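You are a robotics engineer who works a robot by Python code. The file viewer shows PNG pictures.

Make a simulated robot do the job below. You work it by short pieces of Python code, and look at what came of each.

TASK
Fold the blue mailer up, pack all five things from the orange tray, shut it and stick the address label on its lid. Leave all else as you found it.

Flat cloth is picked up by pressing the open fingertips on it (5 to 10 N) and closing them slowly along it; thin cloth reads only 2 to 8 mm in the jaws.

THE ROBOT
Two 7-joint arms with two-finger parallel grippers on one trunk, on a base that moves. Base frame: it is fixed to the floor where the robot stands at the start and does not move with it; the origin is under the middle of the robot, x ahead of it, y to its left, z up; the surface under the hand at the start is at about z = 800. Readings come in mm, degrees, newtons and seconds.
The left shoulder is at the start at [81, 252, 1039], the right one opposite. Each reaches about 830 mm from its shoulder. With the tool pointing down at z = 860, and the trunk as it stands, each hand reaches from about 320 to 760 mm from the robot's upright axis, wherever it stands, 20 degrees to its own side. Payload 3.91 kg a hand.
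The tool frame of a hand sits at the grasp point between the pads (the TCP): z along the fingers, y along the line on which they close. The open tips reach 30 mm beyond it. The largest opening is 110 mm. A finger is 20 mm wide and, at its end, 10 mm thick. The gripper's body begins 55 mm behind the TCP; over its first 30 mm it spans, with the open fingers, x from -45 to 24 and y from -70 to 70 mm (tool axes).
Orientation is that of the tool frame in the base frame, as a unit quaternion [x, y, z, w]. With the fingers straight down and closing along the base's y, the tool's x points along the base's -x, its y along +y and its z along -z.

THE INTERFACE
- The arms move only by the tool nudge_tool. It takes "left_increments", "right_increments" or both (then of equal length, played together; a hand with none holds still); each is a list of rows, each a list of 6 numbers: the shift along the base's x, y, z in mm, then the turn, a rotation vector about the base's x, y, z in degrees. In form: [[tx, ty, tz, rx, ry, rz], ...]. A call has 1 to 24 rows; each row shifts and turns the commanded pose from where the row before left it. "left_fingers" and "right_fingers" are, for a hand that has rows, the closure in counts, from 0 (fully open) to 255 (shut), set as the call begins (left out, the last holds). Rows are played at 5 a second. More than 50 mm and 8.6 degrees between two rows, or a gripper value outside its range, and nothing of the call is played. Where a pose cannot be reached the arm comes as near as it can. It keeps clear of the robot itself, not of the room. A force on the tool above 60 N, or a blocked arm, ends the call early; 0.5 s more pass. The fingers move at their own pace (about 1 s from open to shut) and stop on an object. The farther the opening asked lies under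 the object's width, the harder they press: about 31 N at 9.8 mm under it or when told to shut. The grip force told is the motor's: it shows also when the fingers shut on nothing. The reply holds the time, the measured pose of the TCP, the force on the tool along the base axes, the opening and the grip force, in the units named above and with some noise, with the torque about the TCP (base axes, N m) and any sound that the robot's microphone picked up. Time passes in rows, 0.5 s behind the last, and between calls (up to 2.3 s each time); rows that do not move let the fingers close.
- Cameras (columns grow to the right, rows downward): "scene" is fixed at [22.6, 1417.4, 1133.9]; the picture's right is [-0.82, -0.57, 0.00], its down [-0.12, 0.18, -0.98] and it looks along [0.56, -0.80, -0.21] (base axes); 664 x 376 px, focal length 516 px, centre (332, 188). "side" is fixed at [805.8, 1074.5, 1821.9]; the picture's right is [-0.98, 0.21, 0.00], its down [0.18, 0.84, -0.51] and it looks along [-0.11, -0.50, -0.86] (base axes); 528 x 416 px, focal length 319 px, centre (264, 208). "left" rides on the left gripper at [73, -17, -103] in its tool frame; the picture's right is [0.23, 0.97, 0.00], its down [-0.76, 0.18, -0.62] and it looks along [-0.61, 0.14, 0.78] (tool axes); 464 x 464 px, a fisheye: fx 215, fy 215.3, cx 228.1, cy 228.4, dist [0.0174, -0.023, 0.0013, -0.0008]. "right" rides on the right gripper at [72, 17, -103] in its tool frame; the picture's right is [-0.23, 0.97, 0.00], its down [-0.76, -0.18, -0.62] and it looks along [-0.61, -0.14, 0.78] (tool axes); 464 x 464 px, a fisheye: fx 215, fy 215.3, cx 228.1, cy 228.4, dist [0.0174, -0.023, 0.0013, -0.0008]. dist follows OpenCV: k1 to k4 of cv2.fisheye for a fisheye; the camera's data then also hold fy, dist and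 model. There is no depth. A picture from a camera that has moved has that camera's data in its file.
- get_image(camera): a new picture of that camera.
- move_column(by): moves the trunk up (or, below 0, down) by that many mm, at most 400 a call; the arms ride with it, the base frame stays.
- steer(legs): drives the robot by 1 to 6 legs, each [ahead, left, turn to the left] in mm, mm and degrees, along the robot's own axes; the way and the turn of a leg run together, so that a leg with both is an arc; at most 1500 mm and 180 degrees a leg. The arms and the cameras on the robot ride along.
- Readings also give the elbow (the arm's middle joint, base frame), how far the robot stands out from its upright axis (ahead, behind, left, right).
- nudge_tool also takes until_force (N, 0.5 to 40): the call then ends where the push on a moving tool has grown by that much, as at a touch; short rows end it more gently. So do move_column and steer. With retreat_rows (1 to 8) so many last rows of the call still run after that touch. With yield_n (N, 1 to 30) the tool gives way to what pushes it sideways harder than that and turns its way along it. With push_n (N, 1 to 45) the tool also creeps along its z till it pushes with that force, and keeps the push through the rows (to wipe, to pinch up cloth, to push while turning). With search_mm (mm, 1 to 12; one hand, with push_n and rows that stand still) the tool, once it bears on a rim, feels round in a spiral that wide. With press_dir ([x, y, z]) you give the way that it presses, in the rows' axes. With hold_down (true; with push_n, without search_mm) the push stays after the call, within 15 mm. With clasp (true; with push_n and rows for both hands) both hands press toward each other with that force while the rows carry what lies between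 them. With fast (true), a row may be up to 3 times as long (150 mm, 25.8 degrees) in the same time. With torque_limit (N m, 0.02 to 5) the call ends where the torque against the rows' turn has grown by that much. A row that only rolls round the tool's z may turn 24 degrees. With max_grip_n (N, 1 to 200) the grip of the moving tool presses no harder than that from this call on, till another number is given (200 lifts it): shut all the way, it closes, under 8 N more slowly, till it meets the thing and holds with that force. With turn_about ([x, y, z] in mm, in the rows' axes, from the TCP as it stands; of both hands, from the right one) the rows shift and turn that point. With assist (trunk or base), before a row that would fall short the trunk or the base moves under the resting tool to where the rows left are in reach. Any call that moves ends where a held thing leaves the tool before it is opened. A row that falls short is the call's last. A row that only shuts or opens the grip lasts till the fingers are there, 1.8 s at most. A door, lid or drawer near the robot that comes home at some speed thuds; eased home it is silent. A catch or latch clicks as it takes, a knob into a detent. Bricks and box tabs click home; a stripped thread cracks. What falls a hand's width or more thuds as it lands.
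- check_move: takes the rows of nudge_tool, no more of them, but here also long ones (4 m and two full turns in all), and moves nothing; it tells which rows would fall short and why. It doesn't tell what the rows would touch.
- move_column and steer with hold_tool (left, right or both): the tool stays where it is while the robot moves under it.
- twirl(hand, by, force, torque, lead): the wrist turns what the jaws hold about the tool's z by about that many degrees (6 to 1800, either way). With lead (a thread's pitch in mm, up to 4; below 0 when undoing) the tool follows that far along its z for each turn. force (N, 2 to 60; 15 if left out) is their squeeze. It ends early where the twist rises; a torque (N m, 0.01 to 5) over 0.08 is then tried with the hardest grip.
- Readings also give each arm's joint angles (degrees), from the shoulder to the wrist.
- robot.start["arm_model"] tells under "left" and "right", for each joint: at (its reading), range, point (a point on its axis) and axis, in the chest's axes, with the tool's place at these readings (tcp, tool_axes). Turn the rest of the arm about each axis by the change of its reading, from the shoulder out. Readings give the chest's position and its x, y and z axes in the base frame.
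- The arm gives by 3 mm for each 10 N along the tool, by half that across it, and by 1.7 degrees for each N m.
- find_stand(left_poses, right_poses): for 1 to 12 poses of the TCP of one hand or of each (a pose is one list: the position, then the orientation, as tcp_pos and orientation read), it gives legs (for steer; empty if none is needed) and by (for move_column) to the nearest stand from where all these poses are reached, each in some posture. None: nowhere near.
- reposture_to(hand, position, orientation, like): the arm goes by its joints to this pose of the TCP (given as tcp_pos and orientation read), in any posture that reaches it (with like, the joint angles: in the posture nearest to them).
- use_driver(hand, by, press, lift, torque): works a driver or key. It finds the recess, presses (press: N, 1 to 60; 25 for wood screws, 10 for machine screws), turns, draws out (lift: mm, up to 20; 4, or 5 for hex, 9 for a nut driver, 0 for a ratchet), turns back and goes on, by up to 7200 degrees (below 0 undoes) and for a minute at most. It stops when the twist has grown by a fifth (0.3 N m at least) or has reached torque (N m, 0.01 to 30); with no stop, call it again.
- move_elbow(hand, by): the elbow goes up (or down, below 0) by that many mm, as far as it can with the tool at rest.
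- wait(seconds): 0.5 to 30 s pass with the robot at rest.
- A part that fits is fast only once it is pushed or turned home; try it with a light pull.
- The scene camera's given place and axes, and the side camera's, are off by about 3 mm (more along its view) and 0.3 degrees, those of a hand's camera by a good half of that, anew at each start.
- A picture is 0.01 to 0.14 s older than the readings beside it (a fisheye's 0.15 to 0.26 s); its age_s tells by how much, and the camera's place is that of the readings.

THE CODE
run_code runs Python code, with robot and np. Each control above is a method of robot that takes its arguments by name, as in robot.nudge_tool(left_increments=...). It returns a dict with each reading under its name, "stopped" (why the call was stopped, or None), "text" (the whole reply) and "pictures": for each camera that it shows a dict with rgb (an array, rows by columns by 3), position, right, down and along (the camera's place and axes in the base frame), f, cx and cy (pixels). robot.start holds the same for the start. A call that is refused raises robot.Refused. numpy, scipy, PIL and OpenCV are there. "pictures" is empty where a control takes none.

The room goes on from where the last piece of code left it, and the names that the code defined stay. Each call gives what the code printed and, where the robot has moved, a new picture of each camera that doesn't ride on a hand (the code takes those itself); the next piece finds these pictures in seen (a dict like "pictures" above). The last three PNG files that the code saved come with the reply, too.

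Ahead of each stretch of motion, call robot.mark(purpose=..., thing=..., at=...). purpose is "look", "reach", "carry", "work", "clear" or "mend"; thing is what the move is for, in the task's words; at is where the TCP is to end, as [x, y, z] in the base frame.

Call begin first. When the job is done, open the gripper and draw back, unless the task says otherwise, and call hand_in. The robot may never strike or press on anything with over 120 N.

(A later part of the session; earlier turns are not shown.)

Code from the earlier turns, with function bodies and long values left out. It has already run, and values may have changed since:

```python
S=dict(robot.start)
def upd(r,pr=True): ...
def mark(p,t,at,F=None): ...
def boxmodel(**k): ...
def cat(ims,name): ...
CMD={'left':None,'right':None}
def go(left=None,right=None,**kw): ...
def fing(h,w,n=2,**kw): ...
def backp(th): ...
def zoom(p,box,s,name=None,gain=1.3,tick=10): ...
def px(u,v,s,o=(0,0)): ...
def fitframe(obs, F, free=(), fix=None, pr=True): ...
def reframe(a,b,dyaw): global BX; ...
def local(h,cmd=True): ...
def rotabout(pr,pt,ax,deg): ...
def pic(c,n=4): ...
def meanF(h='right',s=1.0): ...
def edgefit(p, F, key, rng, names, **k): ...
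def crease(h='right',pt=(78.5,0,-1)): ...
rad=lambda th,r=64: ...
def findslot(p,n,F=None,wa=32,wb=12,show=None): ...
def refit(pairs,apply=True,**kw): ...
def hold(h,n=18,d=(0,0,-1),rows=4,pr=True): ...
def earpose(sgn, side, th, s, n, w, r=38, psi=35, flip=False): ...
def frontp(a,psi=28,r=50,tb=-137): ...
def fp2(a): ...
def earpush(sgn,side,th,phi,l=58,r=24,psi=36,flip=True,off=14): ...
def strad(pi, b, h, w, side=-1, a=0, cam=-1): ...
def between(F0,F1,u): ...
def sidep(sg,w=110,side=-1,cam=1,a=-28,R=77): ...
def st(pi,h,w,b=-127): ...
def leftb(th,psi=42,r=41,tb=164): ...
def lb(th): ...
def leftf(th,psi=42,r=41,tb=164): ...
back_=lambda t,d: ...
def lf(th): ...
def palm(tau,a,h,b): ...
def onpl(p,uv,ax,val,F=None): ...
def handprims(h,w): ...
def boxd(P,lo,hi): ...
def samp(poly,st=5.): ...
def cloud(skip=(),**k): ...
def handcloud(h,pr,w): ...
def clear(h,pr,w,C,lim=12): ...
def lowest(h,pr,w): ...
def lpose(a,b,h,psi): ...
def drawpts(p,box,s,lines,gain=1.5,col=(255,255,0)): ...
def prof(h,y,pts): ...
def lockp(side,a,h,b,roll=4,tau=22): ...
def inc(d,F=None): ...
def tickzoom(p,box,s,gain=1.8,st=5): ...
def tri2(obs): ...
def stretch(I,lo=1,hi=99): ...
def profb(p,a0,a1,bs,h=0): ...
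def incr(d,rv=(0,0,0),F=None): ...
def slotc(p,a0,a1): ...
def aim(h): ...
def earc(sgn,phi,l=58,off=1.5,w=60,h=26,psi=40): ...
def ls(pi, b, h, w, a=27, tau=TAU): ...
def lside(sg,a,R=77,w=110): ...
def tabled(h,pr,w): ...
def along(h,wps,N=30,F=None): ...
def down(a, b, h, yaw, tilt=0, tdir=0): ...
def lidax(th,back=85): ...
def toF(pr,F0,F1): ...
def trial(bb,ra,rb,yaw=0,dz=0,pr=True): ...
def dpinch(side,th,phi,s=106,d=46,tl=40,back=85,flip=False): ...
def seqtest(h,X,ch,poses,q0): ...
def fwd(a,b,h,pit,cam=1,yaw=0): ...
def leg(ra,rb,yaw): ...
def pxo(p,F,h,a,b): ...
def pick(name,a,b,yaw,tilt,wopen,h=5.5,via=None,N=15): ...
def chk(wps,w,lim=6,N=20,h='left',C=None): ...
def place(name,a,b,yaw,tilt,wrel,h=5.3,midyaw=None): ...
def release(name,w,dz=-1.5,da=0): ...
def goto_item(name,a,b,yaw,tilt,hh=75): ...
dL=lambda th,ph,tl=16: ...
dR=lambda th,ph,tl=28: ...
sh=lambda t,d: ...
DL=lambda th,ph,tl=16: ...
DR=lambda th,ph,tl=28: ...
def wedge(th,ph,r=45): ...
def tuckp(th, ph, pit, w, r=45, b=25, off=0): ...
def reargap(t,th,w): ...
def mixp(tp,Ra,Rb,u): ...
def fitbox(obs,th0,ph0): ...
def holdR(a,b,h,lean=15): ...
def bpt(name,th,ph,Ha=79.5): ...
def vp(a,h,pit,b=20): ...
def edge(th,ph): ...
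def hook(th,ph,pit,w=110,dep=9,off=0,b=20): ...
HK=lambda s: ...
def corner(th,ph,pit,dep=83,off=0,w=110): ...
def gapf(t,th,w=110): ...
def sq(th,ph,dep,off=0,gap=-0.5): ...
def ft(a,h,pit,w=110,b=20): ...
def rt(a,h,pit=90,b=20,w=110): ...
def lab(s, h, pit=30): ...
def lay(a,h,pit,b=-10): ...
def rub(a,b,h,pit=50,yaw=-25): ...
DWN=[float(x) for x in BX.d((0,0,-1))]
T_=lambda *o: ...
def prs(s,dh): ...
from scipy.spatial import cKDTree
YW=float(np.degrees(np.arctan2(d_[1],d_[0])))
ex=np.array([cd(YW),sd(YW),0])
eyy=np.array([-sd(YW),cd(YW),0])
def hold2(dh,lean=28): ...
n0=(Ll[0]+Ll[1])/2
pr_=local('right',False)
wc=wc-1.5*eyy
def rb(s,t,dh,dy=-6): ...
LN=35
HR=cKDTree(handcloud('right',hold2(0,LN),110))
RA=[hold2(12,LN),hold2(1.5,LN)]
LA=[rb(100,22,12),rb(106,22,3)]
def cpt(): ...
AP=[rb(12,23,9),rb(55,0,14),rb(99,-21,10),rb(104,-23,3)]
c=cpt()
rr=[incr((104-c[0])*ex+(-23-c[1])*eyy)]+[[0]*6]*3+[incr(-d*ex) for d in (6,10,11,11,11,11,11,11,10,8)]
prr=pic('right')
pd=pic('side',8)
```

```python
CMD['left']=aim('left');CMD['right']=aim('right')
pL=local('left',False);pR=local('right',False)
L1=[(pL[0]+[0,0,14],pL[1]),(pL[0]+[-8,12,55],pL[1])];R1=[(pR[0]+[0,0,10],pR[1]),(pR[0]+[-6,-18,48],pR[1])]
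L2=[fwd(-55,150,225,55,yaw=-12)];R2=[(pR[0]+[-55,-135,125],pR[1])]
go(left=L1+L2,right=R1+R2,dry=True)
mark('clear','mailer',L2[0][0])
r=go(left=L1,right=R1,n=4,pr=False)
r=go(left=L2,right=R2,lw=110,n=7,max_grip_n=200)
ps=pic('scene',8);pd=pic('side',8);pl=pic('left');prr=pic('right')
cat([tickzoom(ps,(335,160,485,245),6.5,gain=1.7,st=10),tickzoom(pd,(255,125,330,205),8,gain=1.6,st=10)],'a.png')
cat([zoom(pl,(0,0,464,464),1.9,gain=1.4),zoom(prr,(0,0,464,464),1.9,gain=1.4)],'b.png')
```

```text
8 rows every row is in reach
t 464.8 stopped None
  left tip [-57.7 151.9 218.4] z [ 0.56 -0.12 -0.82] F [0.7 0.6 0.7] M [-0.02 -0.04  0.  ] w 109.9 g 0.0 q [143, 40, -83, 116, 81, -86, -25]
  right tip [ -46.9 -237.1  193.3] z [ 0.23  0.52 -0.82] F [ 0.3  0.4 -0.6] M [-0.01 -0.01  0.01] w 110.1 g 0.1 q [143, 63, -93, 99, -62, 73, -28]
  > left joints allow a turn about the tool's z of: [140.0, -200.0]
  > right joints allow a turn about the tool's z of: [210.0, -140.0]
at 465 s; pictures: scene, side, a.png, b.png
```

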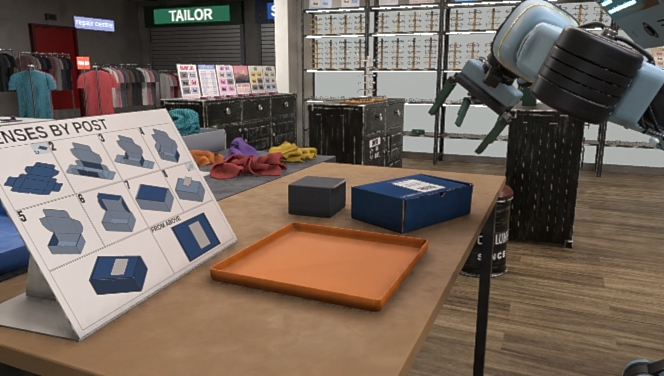

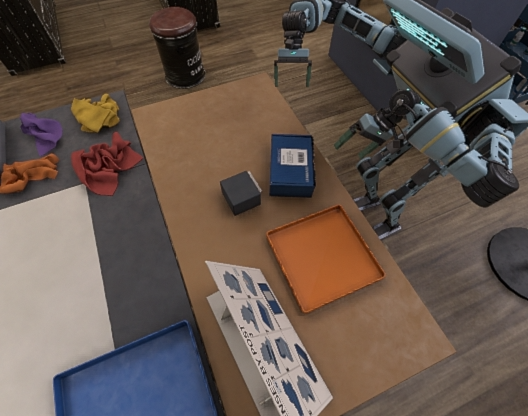

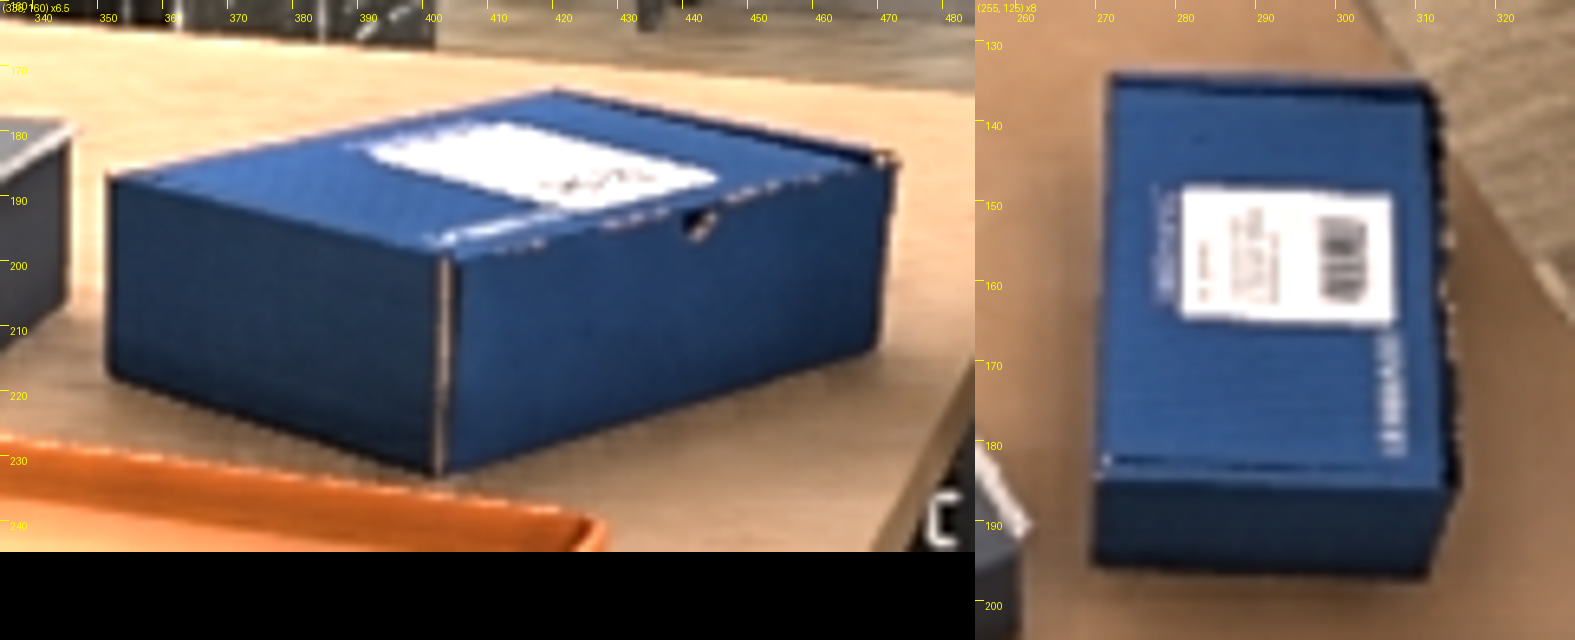

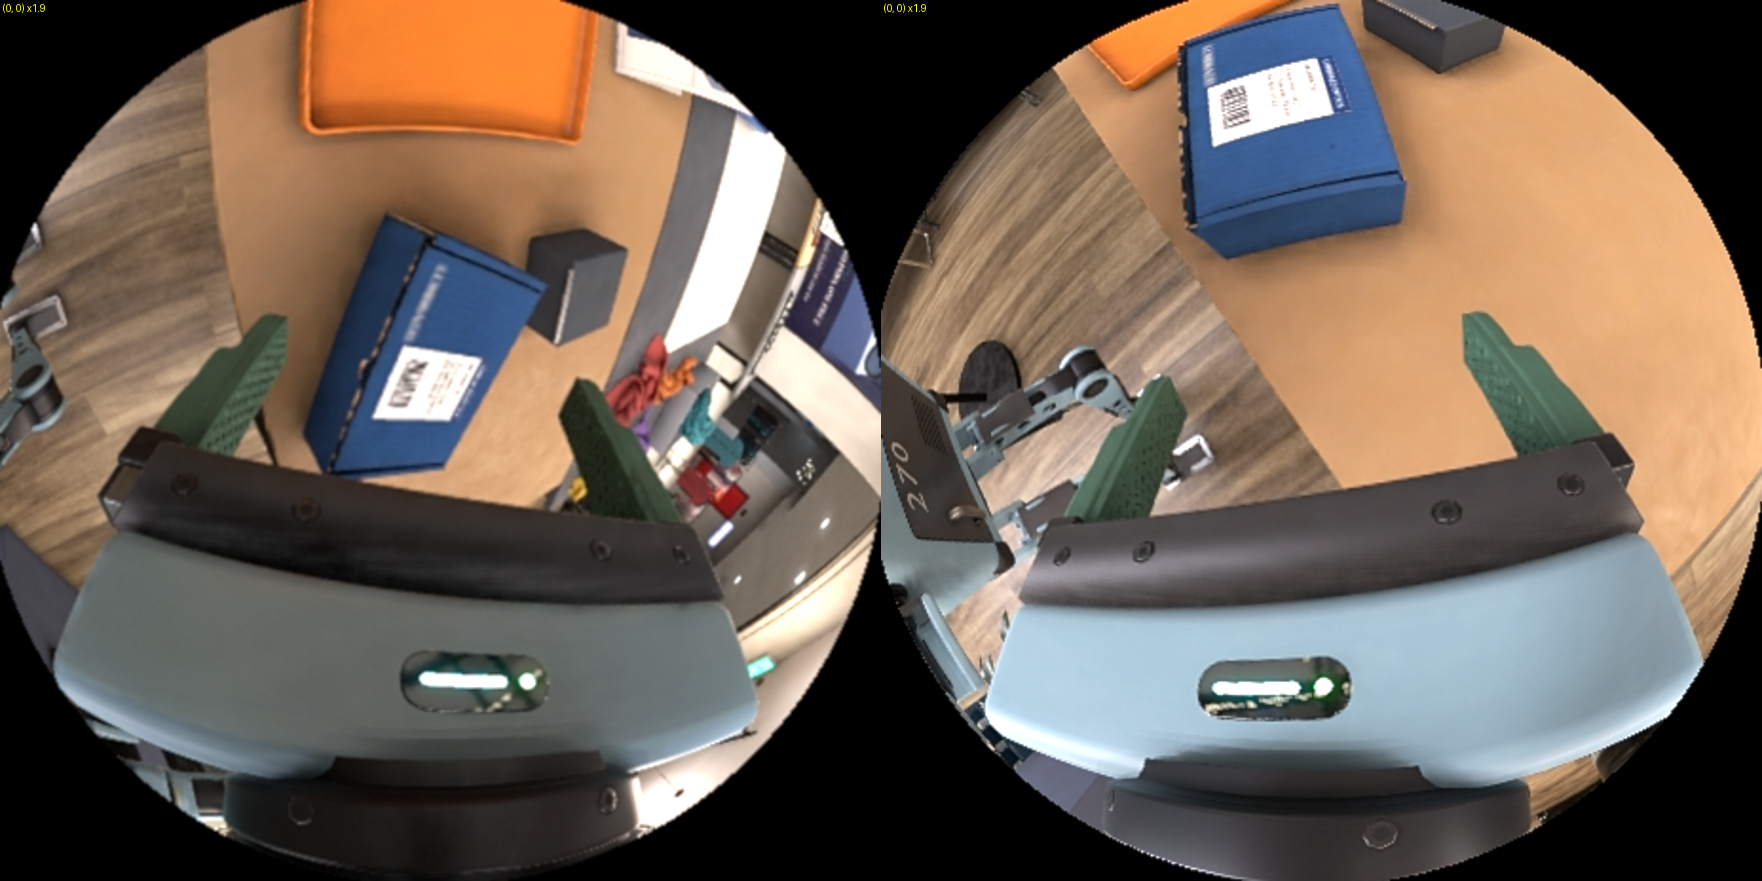

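```python
r=upd(robot.wait(seconds=4),pr=False);print([l for l in r['text'].split('\n') if 'heard' in l])
ps2=pic('scene',8);pd2=pic('side',8)
print('change on the box',np.abs(ps2['rgb'][170:236,348:476].astype(float)-ps['rgb'][170:236,348:476]).mean().round(2))
s0=robot.start['pictures']
cat([zoom(s0['side'],(100,40,480,416),2.3,gain=1.3),zoom(pd2,(100,40,480,416),2.3,gain=1.3)],'a.png')
cat([zoom(s0['scene'],(0,100,520,350),1.8,gain=1.3),zoom(ps2,(0,100,520,350),1.8,gain=1.3)],'b.png')
```

```text
[]
change on the box 0.34
at 469 s; pictures: scene, side, a.png, b.png
```

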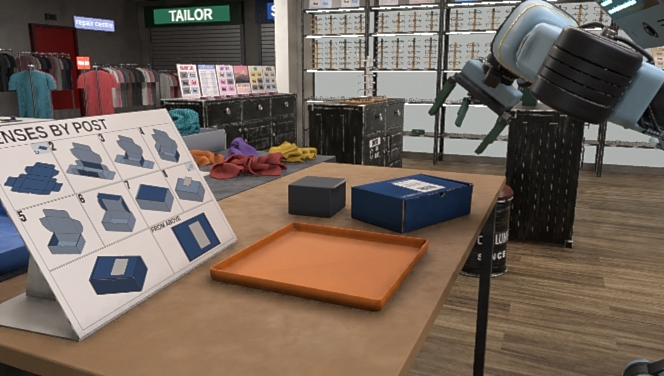

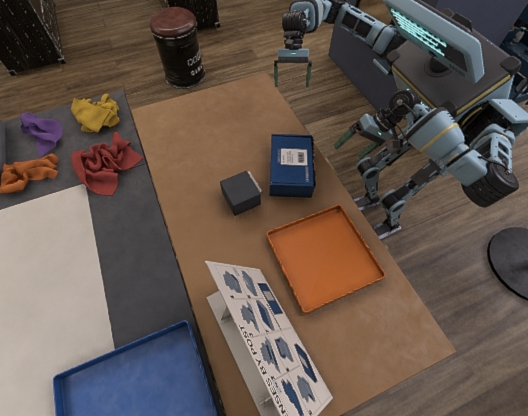

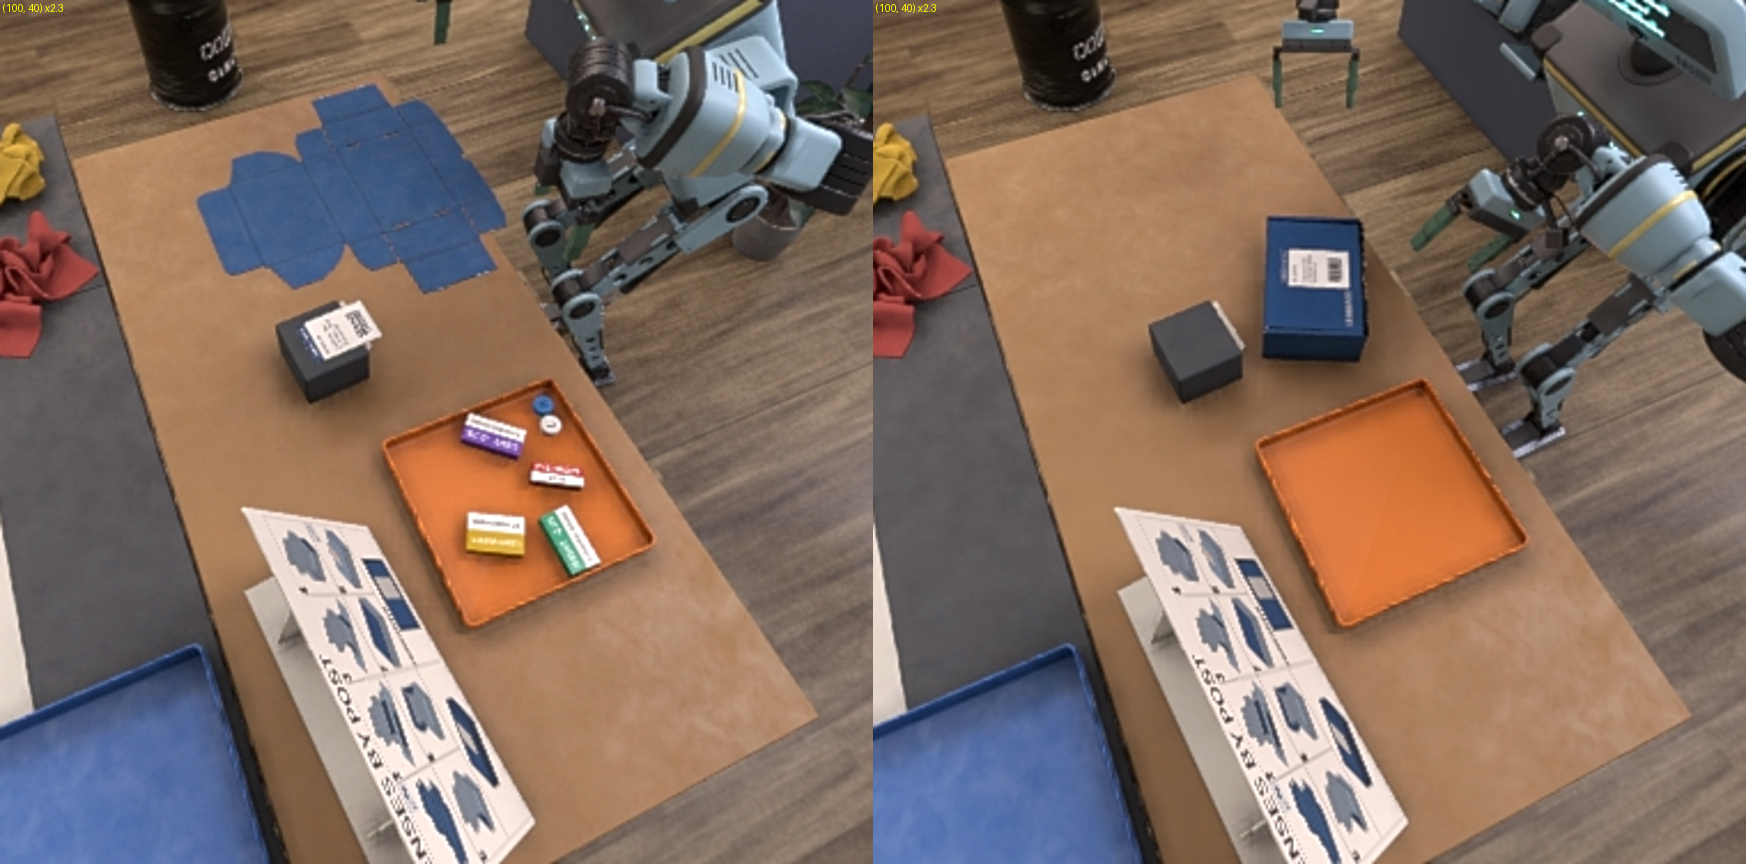

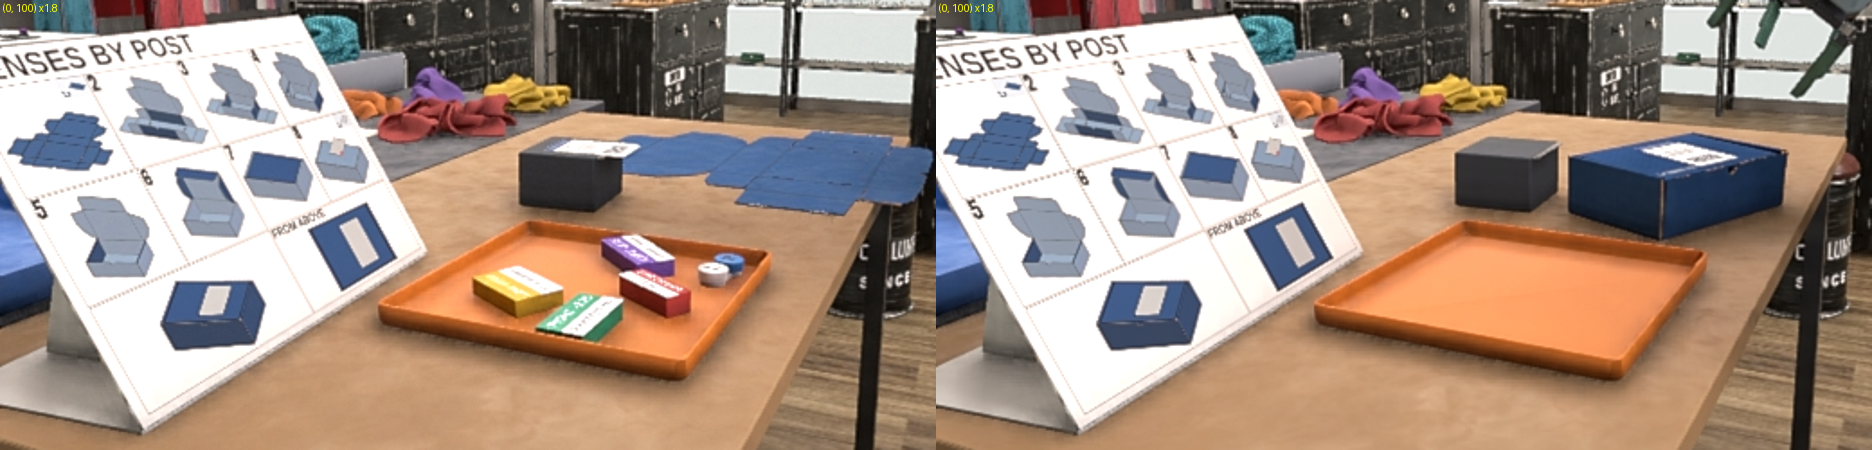

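Request:
hand_in()

```text
Handed in.
```

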